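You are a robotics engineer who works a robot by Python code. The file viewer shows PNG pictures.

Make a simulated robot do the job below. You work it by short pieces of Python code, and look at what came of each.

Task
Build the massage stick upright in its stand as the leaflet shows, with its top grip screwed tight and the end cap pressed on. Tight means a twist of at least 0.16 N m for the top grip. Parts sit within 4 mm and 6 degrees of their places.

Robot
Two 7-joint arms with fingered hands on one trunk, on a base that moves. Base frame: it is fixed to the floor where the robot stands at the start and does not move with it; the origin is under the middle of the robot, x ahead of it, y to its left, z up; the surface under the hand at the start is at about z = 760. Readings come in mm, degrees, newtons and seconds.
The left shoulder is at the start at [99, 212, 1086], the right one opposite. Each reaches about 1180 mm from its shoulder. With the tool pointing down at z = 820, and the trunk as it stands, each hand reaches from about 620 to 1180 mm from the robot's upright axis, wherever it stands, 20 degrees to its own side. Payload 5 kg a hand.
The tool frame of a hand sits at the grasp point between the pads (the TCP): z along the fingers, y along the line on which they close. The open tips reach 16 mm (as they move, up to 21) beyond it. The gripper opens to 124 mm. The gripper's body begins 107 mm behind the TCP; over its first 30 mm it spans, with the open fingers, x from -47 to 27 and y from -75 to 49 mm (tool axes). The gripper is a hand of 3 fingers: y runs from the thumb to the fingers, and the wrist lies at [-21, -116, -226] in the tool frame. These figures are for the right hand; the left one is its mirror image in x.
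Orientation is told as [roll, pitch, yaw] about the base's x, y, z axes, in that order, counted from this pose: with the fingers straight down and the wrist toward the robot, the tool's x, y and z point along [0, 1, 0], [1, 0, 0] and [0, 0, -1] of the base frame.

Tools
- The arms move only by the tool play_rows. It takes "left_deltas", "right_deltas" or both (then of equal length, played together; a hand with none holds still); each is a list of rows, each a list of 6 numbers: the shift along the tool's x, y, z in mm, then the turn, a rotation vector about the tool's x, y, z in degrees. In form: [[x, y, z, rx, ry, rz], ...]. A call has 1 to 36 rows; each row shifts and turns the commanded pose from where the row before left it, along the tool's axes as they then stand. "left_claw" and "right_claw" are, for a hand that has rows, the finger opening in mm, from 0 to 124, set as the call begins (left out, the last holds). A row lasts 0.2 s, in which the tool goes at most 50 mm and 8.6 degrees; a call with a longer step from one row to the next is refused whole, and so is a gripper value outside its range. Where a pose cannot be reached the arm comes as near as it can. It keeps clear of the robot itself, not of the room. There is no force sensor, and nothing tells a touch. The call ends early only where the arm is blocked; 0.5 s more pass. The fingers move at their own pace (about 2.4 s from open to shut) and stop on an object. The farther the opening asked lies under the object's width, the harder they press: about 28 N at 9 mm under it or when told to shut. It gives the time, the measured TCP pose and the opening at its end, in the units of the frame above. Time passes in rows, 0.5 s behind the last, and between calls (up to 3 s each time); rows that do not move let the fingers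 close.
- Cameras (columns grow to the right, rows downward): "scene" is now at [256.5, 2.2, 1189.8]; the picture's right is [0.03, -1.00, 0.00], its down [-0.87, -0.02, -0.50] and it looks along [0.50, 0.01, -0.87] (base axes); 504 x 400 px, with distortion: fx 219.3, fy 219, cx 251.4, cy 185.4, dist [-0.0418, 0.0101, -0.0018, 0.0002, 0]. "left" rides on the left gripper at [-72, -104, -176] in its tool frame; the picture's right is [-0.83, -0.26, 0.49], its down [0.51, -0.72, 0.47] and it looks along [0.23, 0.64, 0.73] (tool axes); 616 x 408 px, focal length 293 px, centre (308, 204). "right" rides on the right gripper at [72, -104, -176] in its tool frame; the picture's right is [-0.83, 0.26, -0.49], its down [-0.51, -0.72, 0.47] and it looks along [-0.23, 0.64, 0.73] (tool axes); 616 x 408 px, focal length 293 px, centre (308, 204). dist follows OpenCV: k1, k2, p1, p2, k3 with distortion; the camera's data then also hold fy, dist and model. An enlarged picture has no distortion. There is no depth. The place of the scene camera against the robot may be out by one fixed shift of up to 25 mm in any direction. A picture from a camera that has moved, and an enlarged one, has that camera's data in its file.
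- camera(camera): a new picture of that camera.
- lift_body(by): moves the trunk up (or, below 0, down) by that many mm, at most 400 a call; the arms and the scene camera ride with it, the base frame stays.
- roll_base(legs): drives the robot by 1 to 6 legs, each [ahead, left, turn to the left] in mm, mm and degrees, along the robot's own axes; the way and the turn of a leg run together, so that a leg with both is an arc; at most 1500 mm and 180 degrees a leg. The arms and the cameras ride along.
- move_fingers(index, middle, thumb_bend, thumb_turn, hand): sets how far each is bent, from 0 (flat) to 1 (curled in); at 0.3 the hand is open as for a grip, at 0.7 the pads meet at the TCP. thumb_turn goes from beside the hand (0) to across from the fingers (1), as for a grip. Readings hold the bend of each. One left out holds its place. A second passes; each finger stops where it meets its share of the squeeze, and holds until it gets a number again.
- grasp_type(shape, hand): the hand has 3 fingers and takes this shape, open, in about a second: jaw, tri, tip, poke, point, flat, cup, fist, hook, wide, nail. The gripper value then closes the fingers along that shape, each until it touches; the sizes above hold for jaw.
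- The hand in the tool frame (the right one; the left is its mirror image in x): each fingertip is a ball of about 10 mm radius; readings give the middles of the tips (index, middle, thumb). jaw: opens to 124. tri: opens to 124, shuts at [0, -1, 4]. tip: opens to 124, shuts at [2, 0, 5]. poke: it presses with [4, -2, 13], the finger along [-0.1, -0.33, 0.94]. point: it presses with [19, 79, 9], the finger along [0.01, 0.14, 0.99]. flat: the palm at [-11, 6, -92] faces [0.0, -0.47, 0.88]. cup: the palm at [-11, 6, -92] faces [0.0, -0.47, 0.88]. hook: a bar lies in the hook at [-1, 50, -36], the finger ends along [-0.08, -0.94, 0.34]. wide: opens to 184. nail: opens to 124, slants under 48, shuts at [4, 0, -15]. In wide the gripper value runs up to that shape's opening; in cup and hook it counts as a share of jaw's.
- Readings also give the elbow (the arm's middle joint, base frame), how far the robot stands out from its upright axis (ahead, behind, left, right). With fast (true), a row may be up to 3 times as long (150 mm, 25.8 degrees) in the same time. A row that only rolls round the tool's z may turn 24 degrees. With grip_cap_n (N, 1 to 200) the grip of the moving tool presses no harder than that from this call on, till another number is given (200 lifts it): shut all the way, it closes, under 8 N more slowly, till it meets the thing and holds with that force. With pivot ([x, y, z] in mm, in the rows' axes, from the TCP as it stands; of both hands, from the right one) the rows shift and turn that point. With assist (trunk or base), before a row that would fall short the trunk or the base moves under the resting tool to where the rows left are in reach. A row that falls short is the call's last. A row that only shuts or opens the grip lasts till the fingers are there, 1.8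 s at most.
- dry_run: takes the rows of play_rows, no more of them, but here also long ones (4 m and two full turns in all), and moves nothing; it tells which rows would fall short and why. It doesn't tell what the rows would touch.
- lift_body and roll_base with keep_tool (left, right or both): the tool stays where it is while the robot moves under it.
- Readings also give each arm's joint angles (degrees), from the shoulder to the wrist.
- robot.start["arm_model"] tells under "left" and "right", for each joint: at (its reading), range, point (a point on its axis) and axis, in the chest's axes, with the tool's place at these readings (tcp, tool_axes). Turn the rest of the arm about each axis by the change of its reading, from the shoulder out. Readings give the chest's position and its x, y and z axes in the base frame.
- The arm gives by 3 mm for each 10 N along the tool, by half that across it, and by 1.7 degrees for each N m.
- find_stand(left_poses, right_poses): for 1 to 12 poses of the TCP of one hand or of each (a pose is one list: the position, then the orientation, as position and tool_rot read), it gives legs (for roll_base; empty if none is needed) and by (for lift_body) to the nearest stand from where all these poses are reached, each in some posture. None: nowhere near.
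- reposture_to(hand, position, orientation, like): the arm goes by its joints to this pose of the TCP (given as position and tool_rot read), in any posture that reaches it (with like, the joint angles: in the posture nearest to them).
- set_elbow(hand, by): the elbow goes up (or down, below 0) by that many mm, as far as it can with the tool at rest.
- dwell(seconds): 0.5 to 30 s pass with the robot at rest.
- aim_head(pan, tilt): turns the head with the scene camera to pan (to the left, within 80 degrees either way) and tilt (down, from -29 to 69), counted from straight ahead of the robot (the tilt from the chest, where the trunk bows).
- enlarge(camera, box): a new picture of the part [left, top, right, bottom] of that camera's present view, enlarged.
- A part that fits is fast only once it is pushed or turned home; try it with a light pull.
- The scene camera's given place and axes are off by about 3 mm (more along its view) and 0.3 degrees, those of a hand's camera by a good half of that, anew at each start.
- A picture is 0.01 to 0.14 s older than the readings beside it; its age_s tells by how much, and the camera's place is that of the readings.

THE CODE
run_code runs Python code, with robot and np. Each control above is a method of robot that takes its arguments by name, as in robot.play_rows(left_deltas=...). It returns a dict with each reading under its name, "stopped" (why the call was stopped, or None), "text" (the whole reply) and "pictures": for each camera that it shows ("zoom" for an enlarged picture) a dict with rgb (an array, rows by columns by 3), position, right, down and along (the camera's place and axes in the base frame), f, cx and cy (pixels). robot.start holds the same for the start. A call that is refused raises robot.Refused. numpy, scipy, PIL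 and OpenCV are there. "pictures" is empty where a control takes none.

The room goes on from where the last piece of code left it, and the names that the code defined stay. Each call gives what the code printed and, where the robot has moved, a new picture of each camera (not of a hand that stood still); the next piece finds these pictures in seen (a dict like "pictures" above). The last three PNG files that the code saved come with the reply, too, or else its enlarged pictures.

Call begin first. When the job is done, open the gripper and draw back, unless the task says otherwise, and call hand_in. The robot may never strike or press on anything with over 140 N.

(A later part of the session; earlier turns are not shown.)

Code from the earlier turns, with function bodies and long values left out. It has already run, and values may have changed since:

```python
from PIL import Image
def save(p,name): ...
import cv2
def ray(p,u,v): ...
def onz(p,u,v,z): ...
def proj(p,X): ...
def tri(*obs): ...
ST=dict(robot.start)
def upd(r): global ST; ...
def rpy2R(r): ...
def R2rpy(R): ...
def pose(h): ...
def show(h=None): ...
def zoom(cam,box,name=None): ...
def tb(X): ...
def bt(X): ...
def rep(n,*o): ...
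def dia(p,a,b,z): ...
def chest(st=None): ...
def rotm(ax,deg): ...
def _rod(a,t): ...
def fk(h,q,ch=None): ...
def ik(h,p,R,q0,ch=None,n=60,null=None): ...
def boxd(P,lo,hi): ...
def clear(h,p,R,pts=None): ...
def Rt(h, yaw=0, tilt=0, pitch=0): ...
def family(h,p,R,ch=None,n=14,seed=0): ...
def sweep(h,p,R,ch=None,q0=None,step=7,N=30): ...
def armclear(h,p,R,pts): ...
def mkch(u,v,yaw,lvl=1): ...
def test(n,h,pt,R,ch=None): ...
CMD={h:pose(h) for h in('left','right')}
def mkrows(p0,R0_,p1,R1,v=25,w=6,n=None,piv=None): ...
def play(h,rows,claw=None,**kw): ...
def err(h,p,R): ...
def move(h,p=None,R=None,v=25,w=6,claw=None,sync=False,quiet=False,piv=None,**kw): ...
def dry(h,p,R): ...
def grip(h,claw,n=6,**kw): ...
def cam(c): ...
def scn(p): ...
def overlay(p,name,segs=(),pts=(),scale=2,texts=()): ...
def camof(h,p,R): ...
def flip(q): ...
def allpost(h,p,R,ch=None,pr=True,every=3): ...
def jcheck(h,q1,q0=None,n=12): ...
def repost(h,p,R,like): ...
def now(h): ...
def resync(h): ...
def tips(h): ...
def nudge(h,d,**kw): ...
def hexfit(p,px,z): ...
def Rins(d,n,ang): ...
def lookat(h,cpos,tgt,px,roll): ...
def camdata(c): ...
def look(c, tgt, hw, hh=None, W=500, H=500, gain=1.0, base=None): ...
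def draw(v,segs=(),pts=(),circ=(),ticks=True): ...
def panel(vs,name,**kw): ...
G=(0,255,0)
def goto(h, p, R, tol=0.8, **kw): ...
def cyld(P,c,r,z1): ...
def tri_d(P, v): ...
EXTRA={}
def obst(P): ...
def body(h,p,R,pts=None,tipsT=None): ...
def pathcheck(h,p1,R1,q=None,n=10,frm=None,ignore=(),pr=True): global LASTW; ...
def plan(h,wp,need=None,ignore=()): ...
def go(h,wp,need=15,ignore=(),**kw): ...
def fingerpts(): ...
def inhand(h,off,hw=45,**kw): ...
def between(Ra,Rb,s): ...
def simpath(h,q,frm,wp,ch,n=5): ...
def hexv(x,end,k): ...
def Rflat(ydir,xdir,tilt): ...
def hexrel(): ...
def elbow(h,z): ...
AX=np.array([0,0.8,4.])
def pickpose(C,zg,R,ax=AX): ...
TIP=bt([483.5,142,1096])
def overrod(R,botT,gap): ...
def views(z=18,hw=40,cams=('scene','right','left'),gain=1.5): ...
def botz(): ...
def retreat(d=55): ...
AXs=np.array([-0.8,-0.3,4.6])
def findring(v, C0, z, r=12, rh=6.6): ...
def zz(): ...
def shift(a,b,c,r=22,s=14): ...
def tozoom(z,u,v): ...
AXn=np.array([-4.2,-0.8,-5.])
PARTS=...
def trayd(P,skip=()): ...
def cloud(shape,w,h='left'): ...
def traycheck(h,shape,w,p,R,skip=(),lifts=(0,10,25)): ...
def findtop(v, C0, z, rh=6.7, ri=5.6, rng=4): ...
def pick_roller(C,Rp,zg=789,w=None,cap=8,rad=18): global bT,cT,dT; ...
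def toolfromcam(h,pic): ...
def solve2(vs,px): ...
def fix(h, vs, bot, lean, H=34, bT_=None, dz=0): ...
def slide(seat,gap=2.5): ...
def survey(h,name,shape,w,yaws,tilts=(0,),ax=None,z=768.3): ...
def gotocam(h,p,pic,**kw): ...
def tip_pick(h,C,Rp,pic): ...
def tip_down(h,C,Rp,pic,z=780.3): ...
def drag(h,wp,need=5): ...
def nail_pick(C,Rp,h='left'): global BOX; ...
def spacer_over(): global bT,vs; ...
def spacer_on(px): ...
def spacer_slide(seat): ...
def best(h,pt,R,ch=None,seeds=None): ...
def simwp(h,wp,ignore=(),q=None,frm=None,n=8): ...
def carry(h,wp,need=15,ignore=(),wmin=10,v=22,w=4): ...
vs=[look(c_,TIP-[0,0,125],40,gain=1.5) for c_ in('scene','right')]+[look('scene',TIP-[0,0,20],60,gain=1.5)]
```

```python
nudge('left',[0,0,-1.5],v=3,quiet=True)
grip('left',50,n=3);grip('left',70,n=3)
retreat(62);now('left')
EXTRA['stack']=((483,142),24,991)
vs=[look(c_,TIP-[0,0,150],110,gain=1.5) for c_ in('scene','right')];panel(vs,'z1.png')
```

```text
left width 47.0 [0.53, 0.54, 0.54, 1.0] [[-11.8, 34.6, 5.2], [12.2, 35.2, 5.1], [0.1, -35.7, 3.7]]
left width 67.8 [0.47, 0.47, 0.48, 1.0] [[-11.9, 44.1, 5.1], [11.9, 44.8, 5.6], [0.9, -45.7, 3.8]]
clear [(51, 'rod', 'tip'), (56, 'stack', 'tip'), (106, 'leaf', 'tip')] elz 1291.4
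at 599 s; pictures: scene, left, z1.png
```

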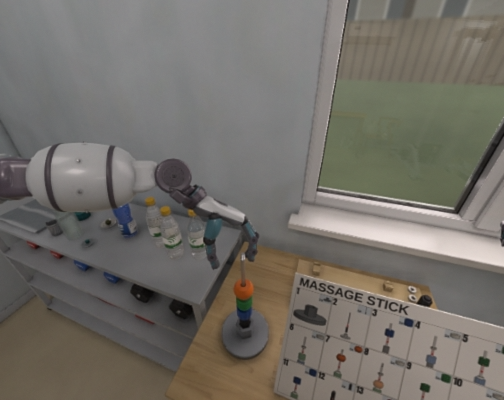

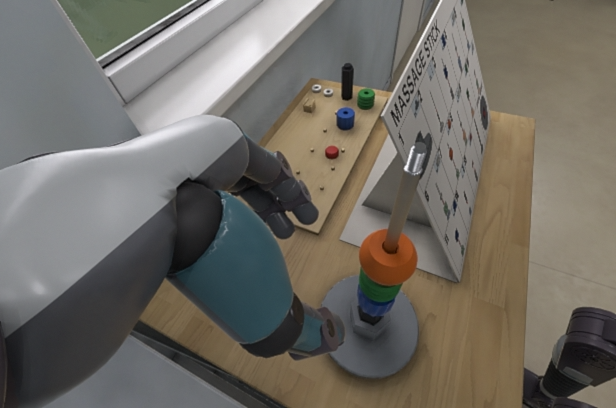

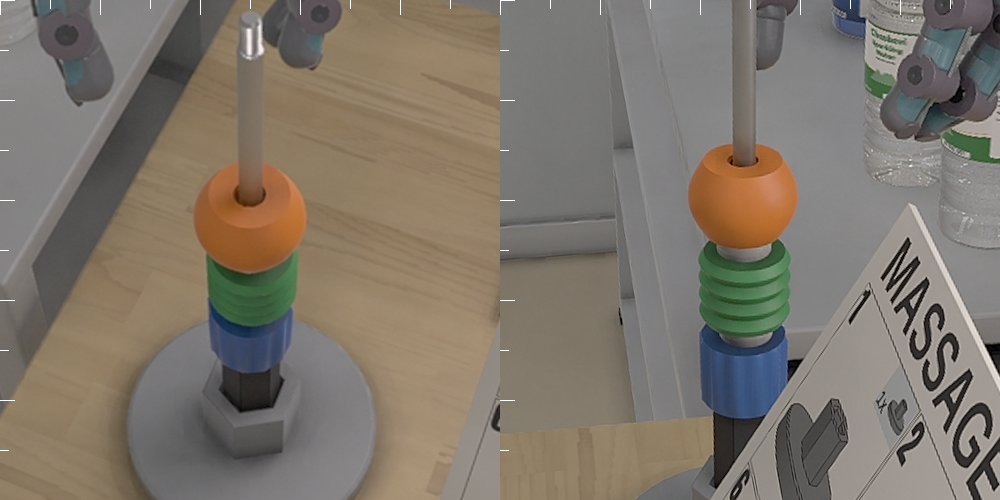

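```python
for name in('w3','w4'):
  C=bt(PARTS[name][0])
  for shape,w,ax,z in(('nail',35,AXn,768.3),('tip',33,AXs,780.3)):
    for tilt in(0,-10,-20,10):
      for yaw in range(-110,-20,10):
        R=Rt('left',yaw,tilt);p=pickpose(C,z,R,ax);t=[a for a in traycheck('left',shape,w,p,R,[name,'tray']) if a[1]!='tray'][:2];c=[c for c in clear('left',p,R) if c[1]!='table'][:1]
        if t[0][0]>-2 and c[0][0]>0: print(name,shape,yaw,tilt,t,c,best('left',tb(p),R))
```

```text
18.0, -15.0, -144.0, 63.0, 71.0, -34.0, 81.0], (1240, 1301))
w3 tip -110 -20 [(2.1, 'grip'), (10.5, 'crad')] [(58, 'sill', 'hand')] ((58, 'sill', 'hand'), (74, 1241), [110.0, -2.0, -131.0, 56.0, 158.0, -24.0, -93.0], (1175, 1241))
w3 tip -100 -20 [(10.5, 'grip'), (13.0, 'crad')] [(67, 'sill', 'hand')] ((67, 'sill', 'hand'), (69, 1268), [114.0, -4.0, -137.0, 61.0, 160.0, -14.0, -81.0], (1189, 1268))
w3 tip -90 -20 [(13.7, 'crad'), (18.7, 'grip')] [(66, 'sill', 'knuckle')] ((66, 'sill', 'knuckle'), (61, 1299), [118.0, -8.0, -145.0, 64.0, 162.0, -5.0, -68.0], (1190, 1299))
w3 tip -80 -20 [(15.5, 'w4'), (15.7, 'crad')] [(61, 'sill', 'knuckle')] ((61, 'sill', 'knuckle'), (51, 1297), [118.0, -8.0, -143.0, 66.0, 69.0, -8.0, 31.0], (1190, 1297))
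w3 tip -70 -20 [(9.4, 'grip'), (10.9, 'w4')] [(43, 'fin', 'cam')] ((43, 'fin', 'cam'), (42, 1303), [118.0, -10.0, -144.0, 67.0, 55.0, -15.0, 55.0], (1196, 1303))
w3 tip -60 -20 [(1.5, 'grip'), (6.1, 'w4')] [(32, 'fin', 'cam')] ((32, 'fin', 'cam'), (35, 1309), [119.0, -13.0, -146.0, 67.0, 56.0, -22.0, 66.0], (1223, 1309))
w3 tip -50 -20 [(0.0, 'grip'), (1.5, 'w4')] [(40, 'fin', 'cam')] ((40, 'fin', 'cam'), (26, 1292), [117.0, -12.0, -141.0, 66.0, 58.0, -32.0, 67.0], (1272, 1292))
w3 tip -40 -20 [(0.0, 'grip'), (0.0, 'w4')] [(38, 'leaf', 'wrist')] ((38, 'leaf', 'wrist'), (20, 1288), [116.0, -14.0, -141.0, 64.0, 62.0, -39.0, 72.0], None)
w3 tip -30 -20 [(0.0, 'grip'), (0.0, 'w4')] [(33, 'sill', 'knuckle')] ((33, 'sill', 'knuckle'), (15, 1280), [115.0, -17.0, -141.0, 61.0, 67.0, -46.0, 75.0], None)
w3 tip -80 10 [(10.0, 'crad'), (15.9, 'w4')] [(3, 'sill', 'hand')] ((3, 'sill', 'hand'), (66, 1201), [105.0, -6.0, -129.0, 38.0, 160.0, -40.0, -56.0], (1158, 1201))
w3 tip -70 10 [(11.0, 'crad'), (11.1, 'w4')] [(9, 'sill', 'hand')] ((9, 'sill', 'hand'), (80, 1231), [109.0, -5.0, -135.0, 47.0, 162.0, -29.0, -46.0], (1174, 1231))
w3 tip -60 10 [(6.4, 'w4'), (18.1, 'crad')] [(9, 'sill', 'knuckle')] ((9, 'sill', 'knuckle'), (81, 1253), [112.0, -4.0, -137.0, 54.0, 155.0, -19.0, -29.0], (1181, 1253))
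w3 tip -50 10 [(1.8, 'w4'), (14.6, 'grip')] [(8, 'sill', 'knuckle')] ((8, 'sill', 'knuckle'), (75, 1283), [116.0, -7.0, -145.0, 59.0, 151.0, -10.0, -9.0], (1191, 1283))
w3 tip -40 10 [(0.0, 'w4'), (8.6, 'grip')] [(9, 'sill', 'knuckle')] ((9, 'sill', 'knuckle'), (66, 1292), [117.0, -7.0, -144.0, 63.0, 97.0, -10.0, 52.0], (1191, 1292))
w3 tip -30 10 [(0.0, 'w4'), (1.7, 'grip')] [(11, 'sill', 'knuckle')] ((11, 'sill', 'knuckle'), (54, 1287), [116.0, -6.0, -140.0, 66.0, 69.0, -18.0, 85.0], (1195, 1287))
w4 nail -40 0 [(0.0, 'w3'), (19.9, 'crad')] [(3, 'sill', 'hand')] ((3, 'sill', 'hand'), (55, 1252), [112.0, -10.0, -142.0, 53.0, 91.0, -18.0, 50.0], (1182, 1252))
w4 nail -30 0 [(0.0, 'w3'), (12.9, 'grip')] [(6, 'sill', 'hand')] ((6, 'sill', 'hand'), (47, 1259), [113.0, -12.0, -144.0, 54.0, 81.0, -23.0, 70.0], (1165, 1259))
w4 nail -90 -10 [(5.3, 'crad'), (17.6, 'w3')] [(8, 'sill', 'hand')] ((8, 'sill', 'hand'), (68, 1206), [106.0, -9.0, -136.0, 39.0, 160.0, -28.0, -72.0], (1158, 1206))
w4 nail -80 -10 [(5.8, 'crad'), (13.1, 'w3')] [(11, 'sill', 'hand')] ((11, 'sill', 'hand'), (71, 1234), [110.0, -10.0, -143.0, 45.0, 162.0, -19.0, -58.0], (1166, 1234))
w4 nail -70 -10 [(5.4, 'crad'), (8.6, 'w3')] [(13, 'sill', 'hand')] ((13, 'sill', 'hand'), (64, 1246), [111.0, -10.0, -143.0, 49.0, 136.0, -14.0, -24.0], (1177, 1246))
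w4 nail -60 -10 [(4.3, 'w3'), (8.3, 'crad')] [(15, 'sill', 'hand')] ((15, 'sill', 'hand'), (57, 1257), [113.0, -12.0, -146.0, 52.0, 106.0, -13.0, 17.0], (1180, 1257))
w4 nail -50 -10 [(0.0, 'w3'), (13.4, 'crad')] [(15, 'sill', 'knuckle')] ((15, 'sill', 'knuckle'), (49, 1261), [113.0, -13.0, -145.0, 53.0, 85.0, -18.0, 46.0], (1169, 1261))
w4 nail -40 -10 [(0.0, 'w3'), (17.2, 'grip')] [(14, 'sill', 'knuckle')] ((14, 'sill', 'knuckle'), (40, 1250), [112.0, -12.0, -140.0, 54.0, 74.0, -28.0, 59.0], (1173, 1250))
w4 nail -30 -10 [(0.0, 'w3'), (7.2, 'grip')] [(14, 'sill', 'knuckle')] ((14, 'sill', 'knuckle'), (33, 1246), [111.0, -14.0, -140.0, 52.0, 73.0, -35.0, 69.0], (1192, 1246))
w4 nail -110 -20 [(9.1, 'crad'), (18.7, 'w3')] [(16, 'sill', 'flange')] ((16, 'sill', 'flange'), (57, 1185), [103.0, -6.0, -125.0, 39.0, 155.0, -33.0, -97.0], (1154, 1185))
w4 nail -100 -20 [(2.9, 'crad'), (20.8, 'w3')] [(26, 'sill', 'hand')] ((26, 'sill', 'hand'), (68, 1214), [107.0, -6.0, -133.0, 46.0, 158.0, -22.0, -85.0], (1174, 1214))
w4 nail -90 -20 [(5.3, 'crad'), (16.3, 'w3')] [(31, 'sill', 'hand')] ((31, 'sill', 'hand'), (64, 1242), [111.0, -8.0, -141.0, 51.0, 159.0, -12.0, -70.0], (1176, 1242))
w4 nail -80 -20 [(5.3, 'crad'), (11.7, 'w3')] [(32, 'sill', 'knuckle')] ((32, 'sill', 'knuckle'), (55, 1257), [113.0, -10.0, -145.0, 54.0, 121.0, -8.0, -21.0], (1176, 1257))
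w4 nail -70 -20 [(6.5, 'crad'), (7.1, 'w3')] [(28, 'sill', 'knuckle')] ((28, 'sill', 'knuckle'), (46, 1251), [112.0, -9.0, -140.0, 56.0, 76.0, -15.0, 28.0], (1171, 1251))
w4 nail -60 -20 [(2.8, 'w3'), (10.1, 'crad')] [(24, 'sill', 'knuckle')] ((24, 'sill', 'knuckle'), (38, 1257), [113.0, -12.0, -142.0, 56.0, 67.0, -21.0, 47.0], (1176, 1257))
w4 nail -50 -20 [(0.0, 'w3'), (16.2, 'crad')] [(21, 'sill', 'knuckle')] ((21, 'sill', 'knuckle'), (30, 1256), [112.0, -14.0, -143.0, 55.0, 66.0, -28.0, 57.0], (1220, 1256))
w4 nail -40 -20 [(0.0, 'w3'), (7.5, 'grip')] [(19, 'sill', 'knuckle')] ((19, 'sill', 'knuckle'), (22, 1251), [112.0, -16.0, -143.0, 53.0, 68.0, -35.0, 63.0], (1235, 1251))
w4 nail -30 -20 [(0.0, 'grip'), (0.0, 'w3')] [(17, 'sill', 'knuckle')] ((17, 'sill', 'knuckle'), (16, 1241), [111.0, -18.0, -143.0, 49.0, 72.0, -42.0, 67.0], None)
w4 tip -100 -10 [(17.8, 'crad'), (22.8, 'w3')] [(6, 'sill', 'hand')] ((6, 'sill', 'hand'), (70, 1201), [105.0, -8.0, -128.0, 37.0, 156.0, -37.0, -81.0], (1148, 1201))
w4 tip -90 -10 [(18.6, 'w3'), (19.8, 'crad')] [(13, 'sill', 'hand')] ((13, 'sill', 'hand'), (85, 1231), [109.0, -8.0, -136.0, 44.0, 159.0, -27.0, -69.0], (1163, 1231))
w4 tip -80 -10 [(14.3, 'w3'), (20.5, 'crad')] [(10, 'sill', 'knuckle')] ((10, 'sill', 'knuckle'), (82, 1258), [113.0, -9.0, -143.0, 49.0, 160.0, -18.0, -56.0], (1169, 1258))
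w4 tip -70 -10 [(10.0, 'w3'), (20.0, 'crad')] [(6, 'sill', 'knuckle')] ((6, 'sill', 'knuckle'), (75, 1269), [114.0, -10.0, -144.0, 53.0, 134.0, -13.0, -21.0], (1176, 1269))
w4 tip -60 -10 [(6.0, 'w3'), (22.0, 'crad')] [(2, 'sill', 'knuckle')] ((2, 'sill', 'knuckle'), (67, 1269), [114.0, -9.0, -141.0, 55.0, 97.0, -16.0, 22.0], (1174, 1269))
w4 tip -110 -20 [(16.3, 'crad'), (19.5, 'w3')] [(22, 'sill', 'hand')] ((22, 'sill', 'hand'), (78, 1218), [107.0, -5.0, -130.0, 45.0, 162.0, -30.0, -98.0], (1173, 1218))
w4 tip -100 -20 [(17.2, 'crad'), (22.9, 'w3')] [(32, 'sill', 'hand')] ((32, 'sill', 'hand'), (78, 1237), [110.0, -5.0, -133.0, 51.0, 157.0, -20.0, -82.0], (1180, 1237))
w4 tip -90 -20 [(18.7, 'w3'), (19.8, 'crad')] [(32, 'sill', 'knuckle')] ((32, 'sill', 'knuckle'), (73, 1266), [114.0, -8.0, -142.0, 55.0, 157.0, -11.0, -67.0], (1180, 1266))
w4 tip -80 -20 [(14.4, 'w3'), (20.7, 'crad')] [(27, 'sill', 'knuckle')] ((27, 'sill', 'knuckle'), (65, 1276), [115.0, -9.0, -143.0, 57.0, 109.0, -8.0, -10.0], (1194, 1276))
w4 tip -70 -20 [(10.1, 'w3'), (21.7, 'crad')] [(21, 'sill', 'knuckle')] ((21, 'sill', 'knuckle'), (55, 1271), [114.0, -9.0, -140.0, 59.0, 74.0, -16.0, 31.0], (1186, 1271))
w4 tip -60 -20 [(6.0, 'w3'), (22.0, 'grip')] [(16, 'sill', 'knuckle')] ((16, 'sill', 'knuckle'), (46, 1276), [115.0, -11.0, -141.0, 59.0, 66.0, -22.0, 48.0], (1166, 1276))
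w4 tip -50 -20 [(1.5, 'w3'), (14.3, 'grip')] [(11, 'sill', 'knuckle')] ((11, 'sill', 'knuckle'), (39, 1275), [115.0, -13.0, -142.0, 58.0, 66.0, -29.0, 58.0], (1192, 1275))
w4 tip -40 -20 [(0.0, 'w3'), (7.4, 'grip')] [(6, 'sill', 'knuckle')] ((6, 'sill', 'knuckle'), (32, 1269), [114.0, -16.0, -142.0, 55.0, 69.0, -36.0, 63.0], (1213, 1269))
w4 tip -30 -20 [(0.0, 'w3'), (3.6, 'grip')] [(2, 'sill', 'knuckle')] ((2, 'sill', 'knuckle'), (25, 1258), [113.0, -18.0, -142.0, 52.0, 73.0, -43.0, 67.0], (1226, 1258))
at 599 s; pictures: none, as the robot has not moved
```

```python
C=bt(PARTS['w3'][0])
for tilt in(0,-5,-10):
  for yaw in range(-110,-40,5):
    R=Rt('left',yaw,tilt);p=pickpose(C,768.3,R,AXn);t=[a for a in traycheck('left','nail',35,p,R,['w3','tray']) if a[1]!='tray'][:2];c=[c for c in clear('left',p,R) if c[1]!='table'][:1]
    if t[0][0]>0 and c[0][0]>0: print(yaw,tilt,t,c,best('left',tb(p),R)[1:])
```

```text
-80 0 [(1.6, 'crad'), (14.4, 'w4')] [(22, 'sill', 'flange')] ((73, 1225), [108.0, -6.0, -136.0, 47.0, 159.0, -26.0, -56.0], (1169, 1225))
-75 0 [(7.0, 'crad'), (13.6, 'w4')] [(26, 'sill', 'hand')] ((71, 1235), [110.0, -6.0, -138.0, 50.0, 156.0, -21.0, -48.0], (1181, 1235))
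-70 0 [(11.1, 'w4'), (11.8, 'crad')] [(28, 'sill', 'hand')] ((68, 1253), [112.0, -8.0, -143.0, 53.0, 160.0, -17.0, -43.0], (1178, 1253))
-65 0 [(8.5, 'w4'), (13.2, 'peg')] [(29, 'sill', 'hand')] ((65, 1264), [114.0, -9.0, -145.0, 55.0, 155.0, -13.0, -31.0], (1174, 1264))
-60 0 [(6.0, 'w4'), (12.8, 'peg')] [(30, 'sill', 'knuckle')] ((61, 1266), [114.0, -8.0, -144.0, 57.0, 132.0, -11.0, -6.0], (1188, 1266))
-55 0 [(3.5, 'w4'), (13.5, 'peg')] [(29, 'sill', 'knuckle')] ((56, 1266), [114.0, -8.0, -142.0, 59.0, 108.0, -12.0, 21.0], (1178, 1266))
-50 0 [(1.0, 'w4'), (14.0, 'peg')] [(28, 'sill', 'knuckle')] ((52, 1268), [114.0, -8.0, -141.0, 60.0, 91.0, -14.0, 42.0], (1187, 1268))
-80 -5 [(2.6, 'crad'), (16.6, 'w4')] [(35, 'sill', 'hand')] ((69, 1249), [112.0, -8.0, -141.0, 52.0, 162.0, -19.0, -57.0], (1171, 1249))
-75 -5 [(8.0, 'crad'), (14.4, 'w4')] [(37, 'sill', 'hand')] ((65, 1259), [113.0, -8.0, -143.0, 54.0, 158.0, -15.0, -46.0], (1185, 1259))
-70 -5 [(11.9, 'w4'), (12.6, 'crad')] [(36, 'sill', 'knuckle')] ((62, 1265), [114.0, -8.0, -144.0, 56.0, 144.0, -12.0, -29.0], (1182, 1265))
-65 -5 [(9.4, 'w4'), (12.1, 'peg')] [(35, 'sill', 'knuckle')] ((58, 1274), [115.0, -9.0, -146.0, 58.0, 129.0, -10.0, -7.0], (1174, 1274))
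-60 -5 [(6.9, 'w4'), (12.2, 'peg')] [(34, 'sill', 'knuckle')] ((54, 1275), [115.0, -9.0, -144.0, 59.0, 104.0, -11.0, 21.0], (1185, 1275))
-55 -5 [(4.4, 'w4'), (13.2, 'peg')] [(32, 'sill', 'knuckle')] ((50, 1275), [115.0, -9.0, -143.0, 61.0, 86.0, -14.0, 42.0], (1193, 1275))
-50 -5 [(2.0, 'w4'), (13.2, 'grip')] [(31, 'sill', 'knuckle')] ((45, 1281), [116.0, -10.0, -145.0, 61.0, 78.0, -16.0, 56.0], (1173, 1281))
-45 -5 [(0.4, 'w4'), (9.4, 'grip')] [(31, 'sill', 'knuckle')] ((41, 1284), [116.0, -11.0, -145.0, 62.0, 73.0, -19.0, 66.0], (1176, 1284))
-80 -10 [(3.7, 'crad'), (17.4, 'w4')] [(46, 'sill', 'hand')] ((62, 1265), [114.0, -8.0, -144.0, 56.0, 155.0, -12.0, -50.0], (1175, 1265))
-75 -10 [(9.1, 'crad'), (15.3, 'w4')] [(44, 'sill', 'knuckle')] ((58, 1272), [115.0, -9.0, -145.0, 58.0, 141.0, -9.0, -31.0], (1191, 1272))
-70 -10 [(12.7, 'peg'), (12.8, 'w4')] [(42, 'sill', 'knuckle')] ((55, 1277), [115.0, -10.0, -145.0, 59.0, 117.0, -9.0, -1.0], (1182, 1277))
-65 -10 [(10.3, 'w4'), (11.0, 'peg')] [(41, 'sill', 'knuckle')] ((50, 1274), [115.0, -9.0, -143.0, 61.0, 90.0, -12.0, 27.0], (1192, 1274))
-60 -10 [(7.8, 'w4'), (11.6, 'peg')] [(39, 'sill', 'knuckle')] ((45, 1282), [116.0, -10.0, -145.0, 62.0, 79.0, -13.0, 44.0], (1174, 1282))
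-55 -10 [(5.4, 'w4'), (13.0, 'peg')] [(37, 'sill', 'knuckle')] ((41, 1285), [116.0, -11.0, -146.0, 62.0, 72.0, -16.0, 56.0], (1177, 1285))
-50 -10 [(3.1, 'w4'), (9.4, 'grip')] [(36, 'sill', 'knuckle')] ((36, 1287), [116.0, -12.0, -146.0, 63.0, 69.0, -19.0, 64.0], (1204, 1287))
-45 -10 [(0.9, 'w4'), (5.5, 'grip')] [(35, 'sill', 'knuckle')] ((32, 1288), [117.0, -13.0, -146.0, 63.0, 68.0, -23.0, 70.0], (1228, 1288))
at 599 s; pictures: none, as the robot has not moved
```

```python
go('left',[(bt([610,160,1010]),Rt('left',-55,20))],need=10,v=20)
upd(robot.grasp_type(shape='nail',hand='left'));grip('left',35,n=4,grip_cap_n=5);resync('left')
Rp=Rt('left',-68,0);C=bt(PARTS['w3'][0])
wp=[(bt([680,20,960]),Rt('left',-62,8)),(bt([725,-150,880]),Rp),(bt([745,-280,840]),Rp),(pickpose(C,768.3+45,Rp,AXn),Rp)]
print(simwp('left',wp))
```

```text
path (42, 'stack', 'tip', 0.1)  q [ 120.   71. -107.  111.  117.  -46.  -14.] el [ 309.  612. 1299.]
left tab [ 611.1  161.7 1010.9] err [0.8 1.9 0.9] [0.  0.3 0. ] w 68.1 q [ 125.   71. -112.  111.  118.  -45.  -14.] el [ 312.  611. 1306.]
left width 34.4 [0.7, 0.93, 0.5, 1.0] [[-4.5, 27.2, -14.4], [12.5, -3.7, -56.3], [-2.5, -28.4, -16.5]]
(True, 27, (15, 'sill', 'knuckle'), [[123, 50, -115, 104, 104, -35, -6, 1321], [117, 27, -117, 89, 93, -28, 2, 1293], [111, 12, -115, 72, 95, -28, 0, 1246], [106, 3, -112, 59, 98, -30, -5, 1205]])
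at 604 s; pictures: scene, left
```

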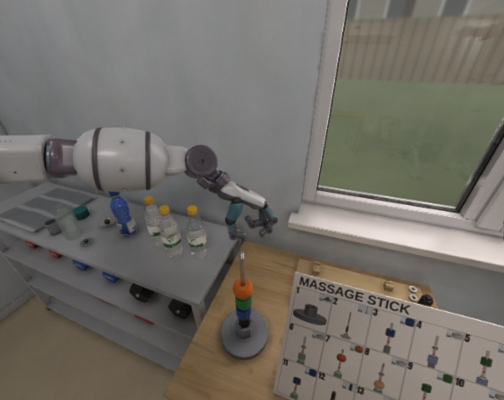

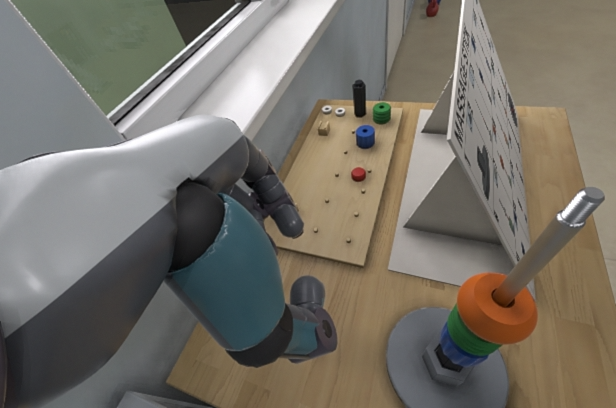

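```python
EXTRA['grip']=((700.6,-347.6),15,856)
carry('left',wp[:3],need=12,wmin=0)
elbow('left',1290);now('left')
carry('left',wp[3:],need=12,wmin=0,v=14)
v=look('left',C,50,W=600,H=600,gain=1.2);L=cam('left');C1=findring(v,C,778);print(tb(C1))
Image.fromarray(draw(v,circ=[(C1,12,G),(C1,6.6,G)])).save('z1.png')
```

```text
0 (79, 'rod', 'cam') q [ 122   50 -115  104  104  -35   -6] elz 1318.5 w 34.4
1 (41, 'sill', 'fing') q [ 116   27 -116   88   93  -28    2] elz 1290.2 w 34.4
2 (24, 'sill', 'fing') q [ 110   12 -114   71   96  -30    0] elz 1243.8 w 34.4
elbow [ 538.3  172.4 1289.1] [ 116.    8. -125.   71.  109.  -22.   -4.]
clear [(23, 'sill', 'knuckle'), (40, 'grip', 'tip'), (69, 'leaf', 'cam')] elz 1289.1
0 (15, 'sill', 'knuckle') q [ 108    2 -117   59  104  -27   -7] elz 1220.4 w 34.4
[ 751.5 -348.4  778. ]
at 614 s; pictures: scene, left, z1.png
```

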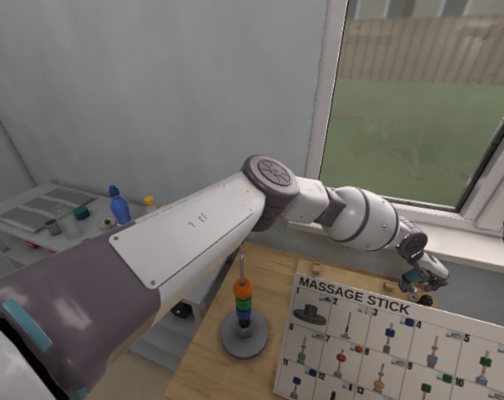

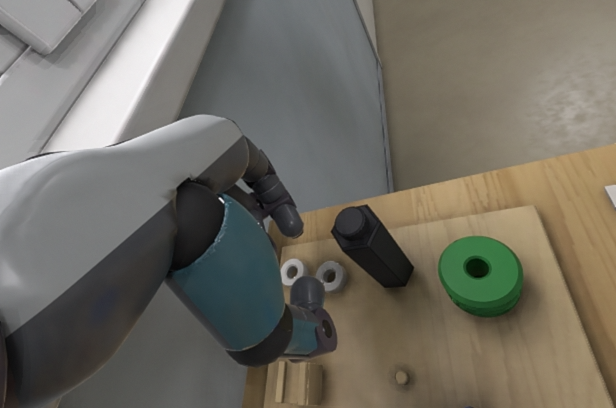

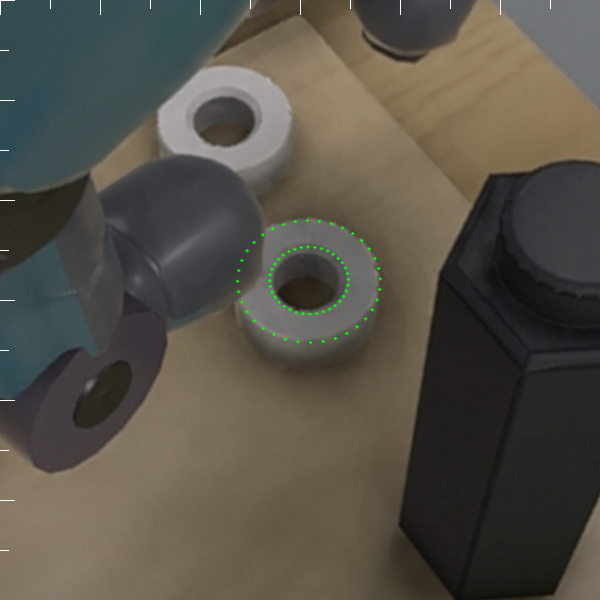

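```python
elbow('left',1265);now('left')
nail_pick(C1,Rp)
```

```text
elbow [ 527.9   92.5 1259.4] [ 113.   -2. -129.   59.  122.  -21.  -13.]
clear [(16, 'sill', 'knuckle'), (23, 'grip', 'tip'), (51, 'table', 'tip')] elz 1259.4
[ 751.2 -346.8  778. ]
left tab [ 756.5 -347.5  764.8] err [ 1.8 -2.2  2.3] [-0.3 -0.2 -0.3] w 35.4 q [ 105.   -1. -120.   53.  111.  -24.  -13.] el [ 518.   98. 1195.]
[[ 11.9 -27.6   2.3]
 [ 15.4   7.7  43.1]
 [ -7.6  24.8   3.1]]
clear [(9, 'table', 'tip'), (19, 'grip', 'thumb'), (25, 'sill', 'hand')] elz 1194.7
left width 21.1 [0.73, 0.95, 0.5, 1.0] [[-4.4, 18.2, -16.6], [12.2, -4.8, -60.0], [-2.7, -22.3, -17.1]]
left width 18.8 [0.73, 0.99, 0.5, 1.0] [[-4.5, 18.4, -15.0], [12.4, -4.2, -67.3], [-2.3, -20.9, -17.0]]
17.2 [[-6.0, 15.8, -14.1], [12.9, -2.9, -69.1], [-2.3, -20.9, -17.0]]
at 624 s; pictures: scene, left, z1.png
```

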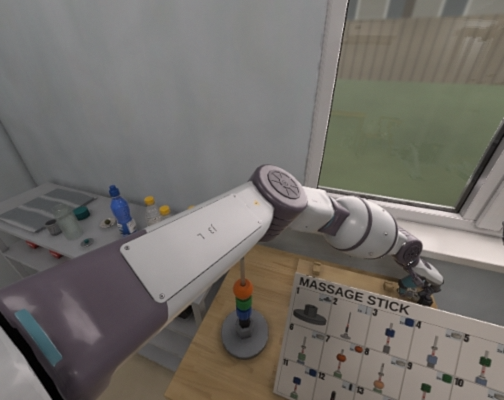

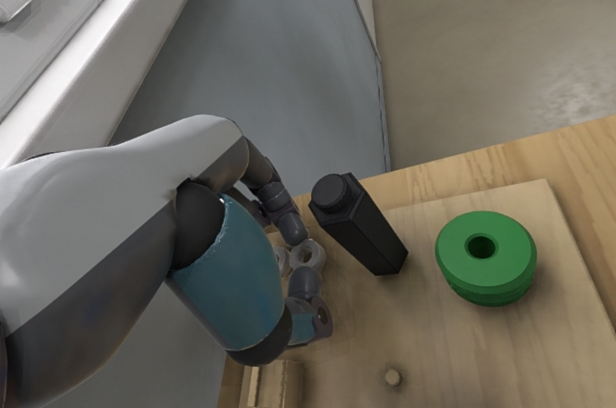

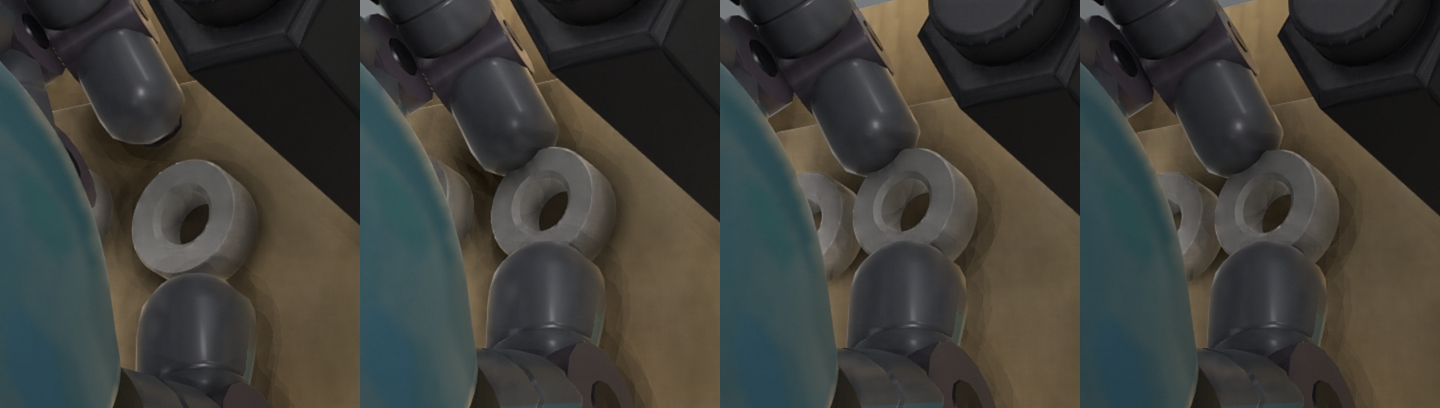

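```python
upd(robot.dwell(seconds=4))
z=zoom('left',[270,222,345,290]);print(ST['left_width'],np.asarray(z['rgb']).shape)
im=np.asarray(z['rgb']).astype('uint8');im=(255*(im/255.)**(1/1.5)).astype('uint8');z=dict(z);z['rgb']=im
L=cam('left');p,R=toolfromcam('left',L)
top=p+R@np.array([-4.2,-0.8,-15.])
big=dict(z);big['rgb']=cv2.resize(im,None,fx=2,fy=2,interpolation=cv2.INTER_CUBIC);big['f']=z['f']*2;big['cx']=z['cx']*2+.5;big['cy']=z['cy']*2+.5;big.pop('fy',None)
Image.fromarray(draw(big,circ=[(top,12,G),(top,6.6,G),(top-[0,0,10],12,(255,0,0))])).save('z1.png')
```

```text
17.2 (408, 616, 3)
at 628 s; pictures: scene, z1.png
```

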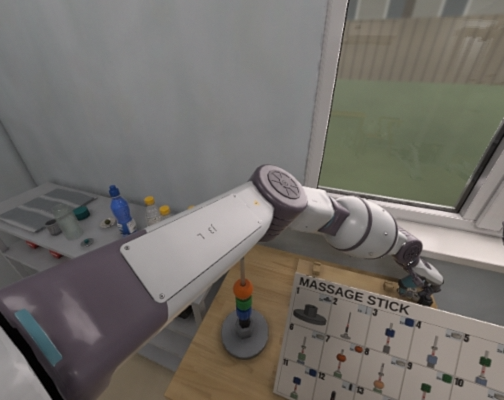

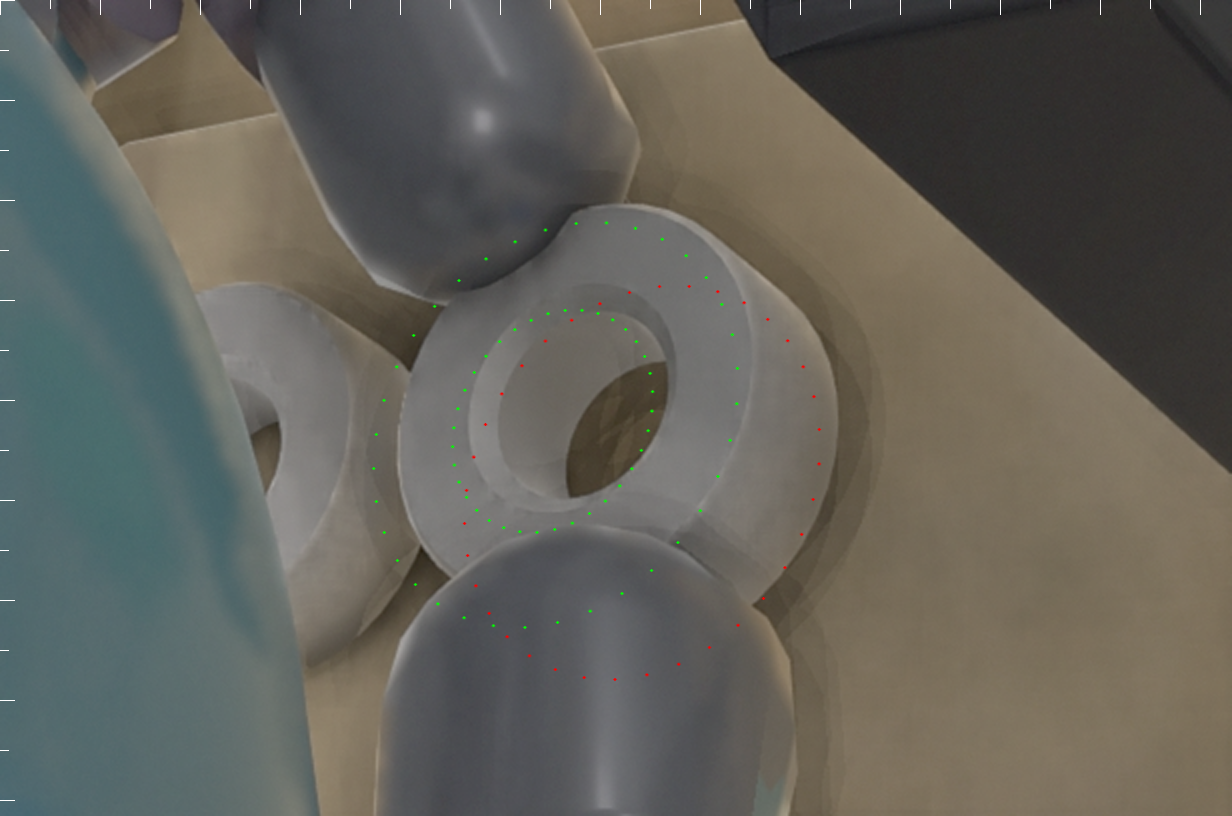

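```python
PARTS.pop('w3')
bT=AXn.copy();Rr_=Rt('left',-75,0)
wp=[(CMD['left'][0]+bt([-3,0,50]),Rp),(bt([742,-280,845]),Rp),(bt([722,-150,880]),Rp),(bt([680,20,950]),Rr_),(bt([610,130,1115]),Rr_),(overrod(Rr_,bT,15),Rr_)]
print(simwp('left',wp,[('rod','tip')]))
carry('left',wp,need=12,ignore=[('rod','tip')],wmin=13,v=24)
vs=views(12,30);panel(vs,'z1.png',segs=[(TIP-[0,0,50],TIP+[0,0,80],G)])
```

```text
(True, 18, (15, 'sill', 'knuckle'), [[111, 1, -121, 60, 110, -25, -7, 1250], [117, 8, -125, 72, 107, -22, -2, 1292], [124, 22, -130, 89, 104, -18, -1, 1349], [128, 46, -124, 104, 111, -30, -25, 1356], [146, 65, -122, 116, 117, -48, -26, 1392], [152, 76, -125, 134, 107, -50, -15, 1356]])
0 (15, 'sill', 'knuckle') q [ 110    2 -118   60  106  -27   -6] elz 1241.7 w 17.2
1 (18, 'sill', 'knuckle') q [ 113   11 -118   72   99  -26    0] elz 1265.3 w 17.2
2 (27, 'sill', 'fing') q [ 119   26 -121   89   95  -24    2] elz 1312.6 w 17.2
3 (50, 'sill', 'fing') q [ 122   48 -116  103  106  -34  -23] elz 1325.4 w 17.2
4 (69, 'rod', 'cam') q [ 137   66 -113  116  113  -51  -25] elz 1366.3 w 17.2
5 (116, 'leaf', 'tip') q [ 138   78 -112  134  105  -52  -14] elz 1336.2 w 17.2
at 638 s; pictures: scene, left, z1.png
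```

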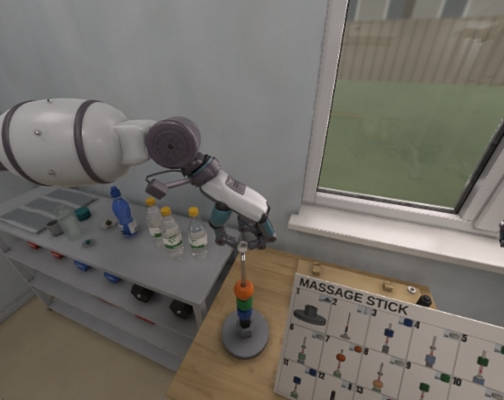

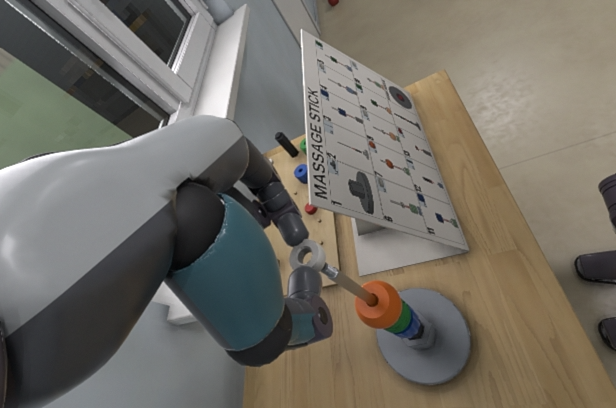

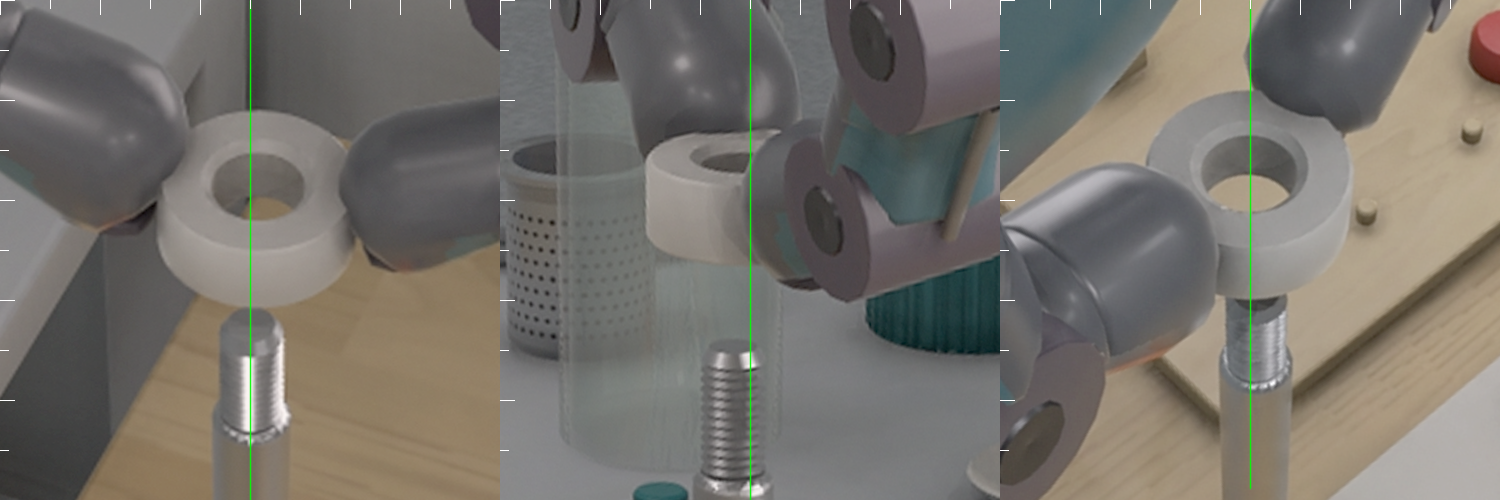

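```python
im=spacer_on([5,12]);Image.fromarray(im).save('z1.png')
```

```text
[-1.4  0.   0. ]
left tab [ 488.   143.3 1057.1] err [ 1.5  1.2 -0.9] [-0.  -0.2 -0.2] w 17.2 q [ 133.   78. -113.  134.  100.  -49.  -15.] el [ 256.  642. 1325.]
17.2
at 642 s; pictures: scene, left, z1.png
```

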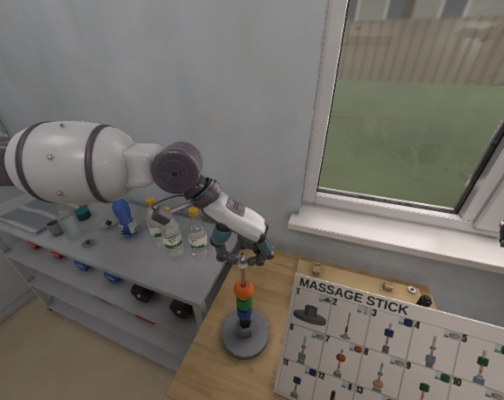

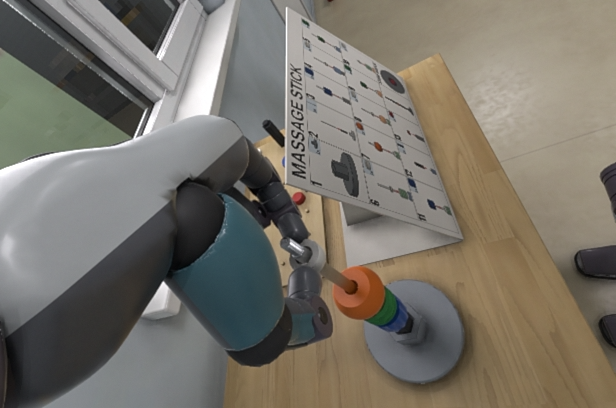

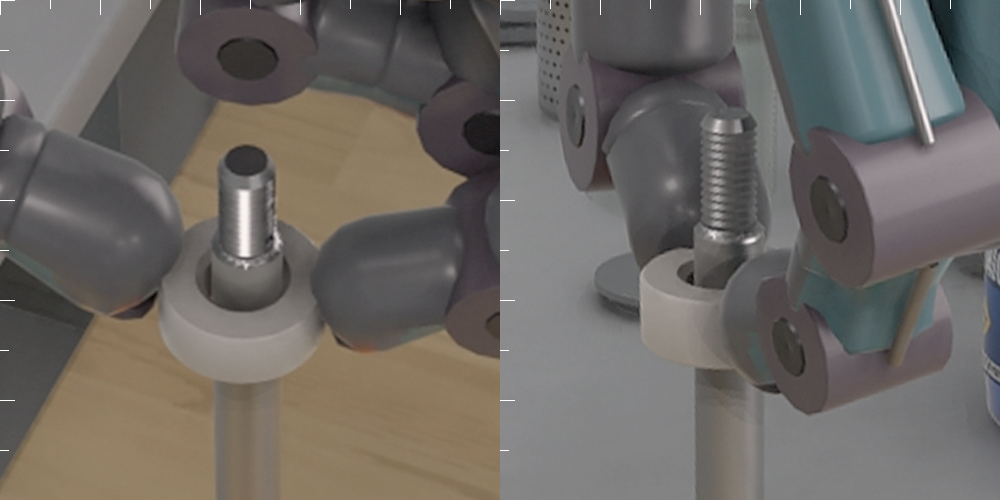

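```python
im=spacer_slide(991);Image.fromarray(im).save('z1.png');now('left')
```

```text
path (77, 'leaf', 'fing', 0.8)  q [ 127.   76. -113.  121.  132.  -53.  -20.] el [ 275.  633. 1312.]
path (77, 'leaf', 'fing', 0.1)  q [ 129.   78. -113.  125.  123.  -49.  -12.] el [ 258.  641. 1312.]
path (49, 'leaf', 'fing', 1.0)  q [ 123.   76. -116.  124.  120.  -43.  -17.] el [ 270.  636. 1299.]
left tab [482.4 141.5 990. ] err [ 1.7  1.4 -1.5] [ 0.  -0.4 -0.5] w 17.1 q [ 124.   76. -118.  124.  121.  -43.  -18.] el [ 272.  637. 1303.]
17.1
clear [(-2, 'rod', 'tip'), (3, 'stack', 'tip'), (49, 'leaf', 'fing')] elz 1303.3
at 647 s; pictures: scene, left, z1.png
```

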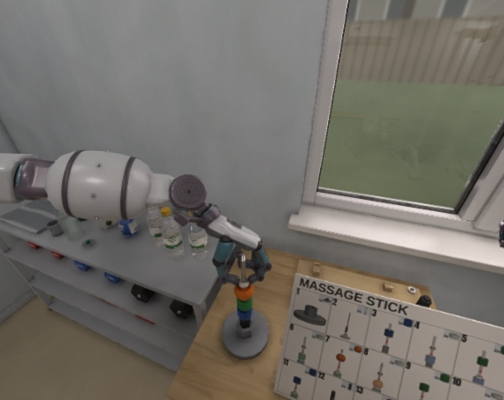

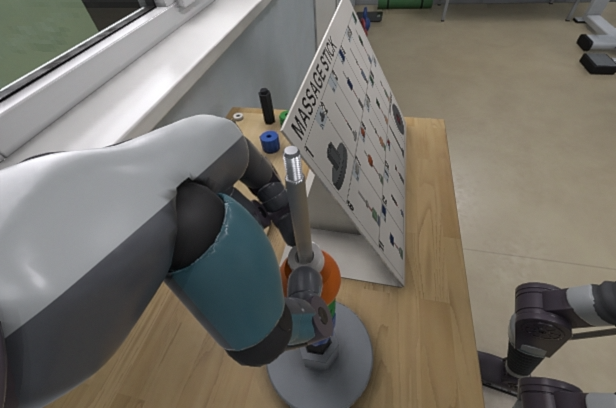

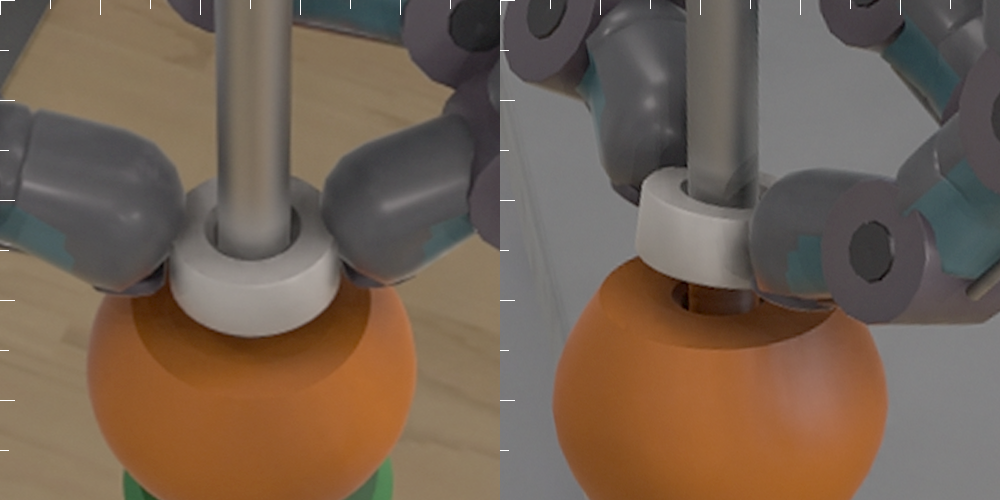

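```python
nudge('left',[0,0,-4],v=3,quiet=True)
grip('left',30,n=3);grip('left',44,n=3)
retreat(58);now('left')
EXTRA['stack']=((483,142),24,1001)
vs=[look(c_,TIP-[0,0,90],60,gain=1.5) for c_ in('scene','right')];panel(vs,'z1.png')
```

```text
left width 29.6 [0.71, 0.93, 0.5, 1.0] [[-4.5, 25.5, -14.3], [11.9, -4.0, -57.3], [-3.1, -26.0, -15.2]]
left width 42.7 [0.66, 0.93, 0.47, 1.0] [[-2.9, 32.3, -14.5], [11.9, -4.0, -57.3], [-3.2, -32.6, -15.6]]
clear [(48, 'stack', 'tip'), (53, 'rod', 'tip'), (89, 'leaf', 'fing')] elz 1301.6
at 652 s; pictures: scene, left, z1.png
```

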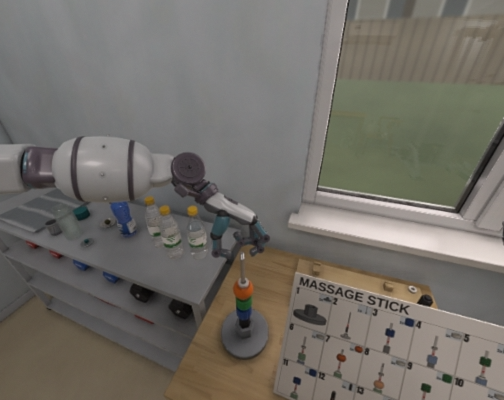

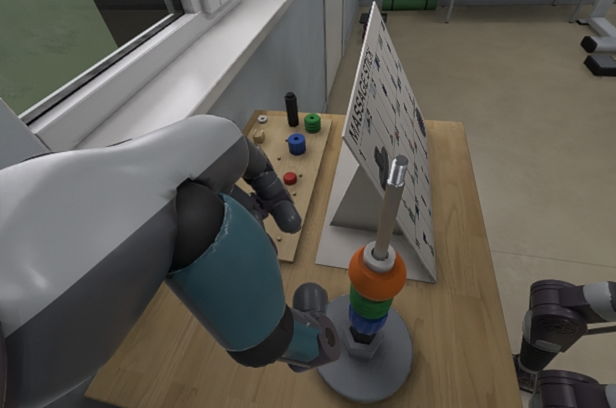

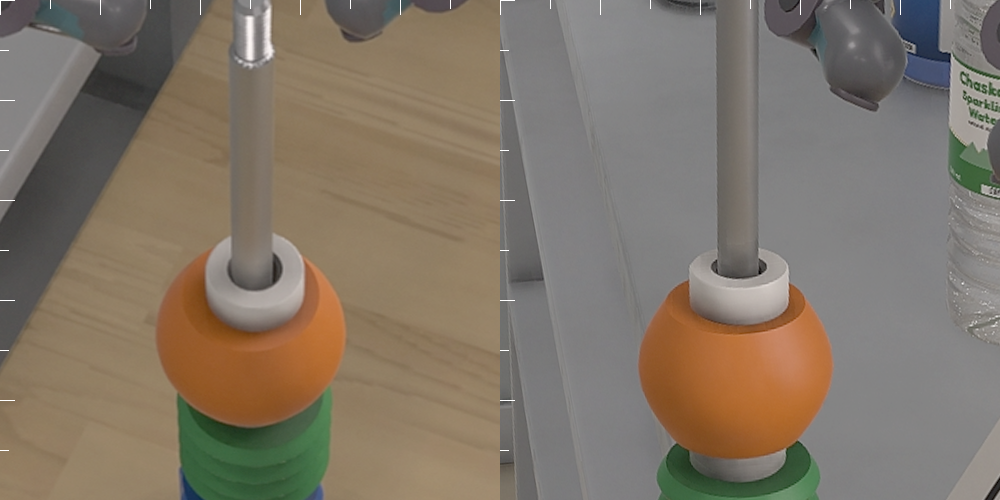

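```python
C=bt(PARTS['g2'][0])
for tilt in(10,18,25,30):
  for yaw in range(-110,-10,10):
    R=Rt('left',yaw,tilt);p=pickpose(C,788,R,AX);t=[a for a in traycheck('left','tri',52,p,R,['g2']) if a[1]!='tray'][:2];c=[c for c in clear('left',p,R) if c[1]!='table'][:1]
    if t[0][0]>0 and c[0][0]>-3: print(yaw,tilt,t,c,best('left',tb(p),R)[1:])
```

```text
-110 10 [(8.5, 'b2'), (26.2, 'peg')] [(6, 'grip', 'tip')] ((78, 1227), [109.0, -5.0, -129.0, 50.0, 160.0, -51.0, -76.0], (1182, 1227))
-100 10 [(7.9, 'b2'), (25.8, 'grip')] [(8, 'grip', 'tip')] ((74, 1238), [111.0, -2.0, -128.0, 57.0, 158.0, -41.0, -66.0], (1174, 1238))
-90 10 [(5.3, 'b2'), (19.8, 'grip')] [(8, 'grip', 'knuckle')] ((70, 1263), [114.0, -1.0, -133.0, 63.0, 162.0, -31.0, -59.0], (1186, 1263))
-80 10 [(6.1, 'b2'), (13.5, 'grip')] [(8, 'grip', 'knuckle')] ((63, 1277), [115.0, -0.0, -134.0, 69.0, 156.0, -21.0, -46.0], (1185, 1277))
-70 10 [(6.7, 'grip'), (12.0, 'b2')] [(1, 'grip', 'fing')] ((56, 1308), [120.0, -2.0, -140.0, 74.0, 163.0, -11.0, -39.0], (1191, 1308))
-110 18 [(9.3, 'b2'), (23.9, 'peg')] [(-2, 'grip', 'tip')] ((69, 1186), [104.0, -9.0, -124.0, 37.0, 158.0, -64.0, -73.0], (1138, 1186))
-100 18 [(7.5, 'b2'), (26.4, 'grip')] [(0, 'grip', 'tip')] ((61, 1200), [106.0, -4.0, -123.0, 47.0, 156.0, -53.0, -64.0], (1172, 1200))
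-90 18 [(3.6, 'b2'), (20.4, 'grip')] [(2, 'grip', 'knuckle')] ((74, 1226), [109.0, -1.0, -128.0, 55.0, 161.0, -42.0, -58.0], (1181, 1226))
-80 18 [(3.5, 'b2'), (14.1, 'grip')] [(2, 'grip', 'knuckle')] ((67, 1238), [110.0, 2.0, -128.0, 62.0, 157.0, -31.0, -47.0], (1175, 1238))
at 652 s; pictures: none, as the robot has not moved
```

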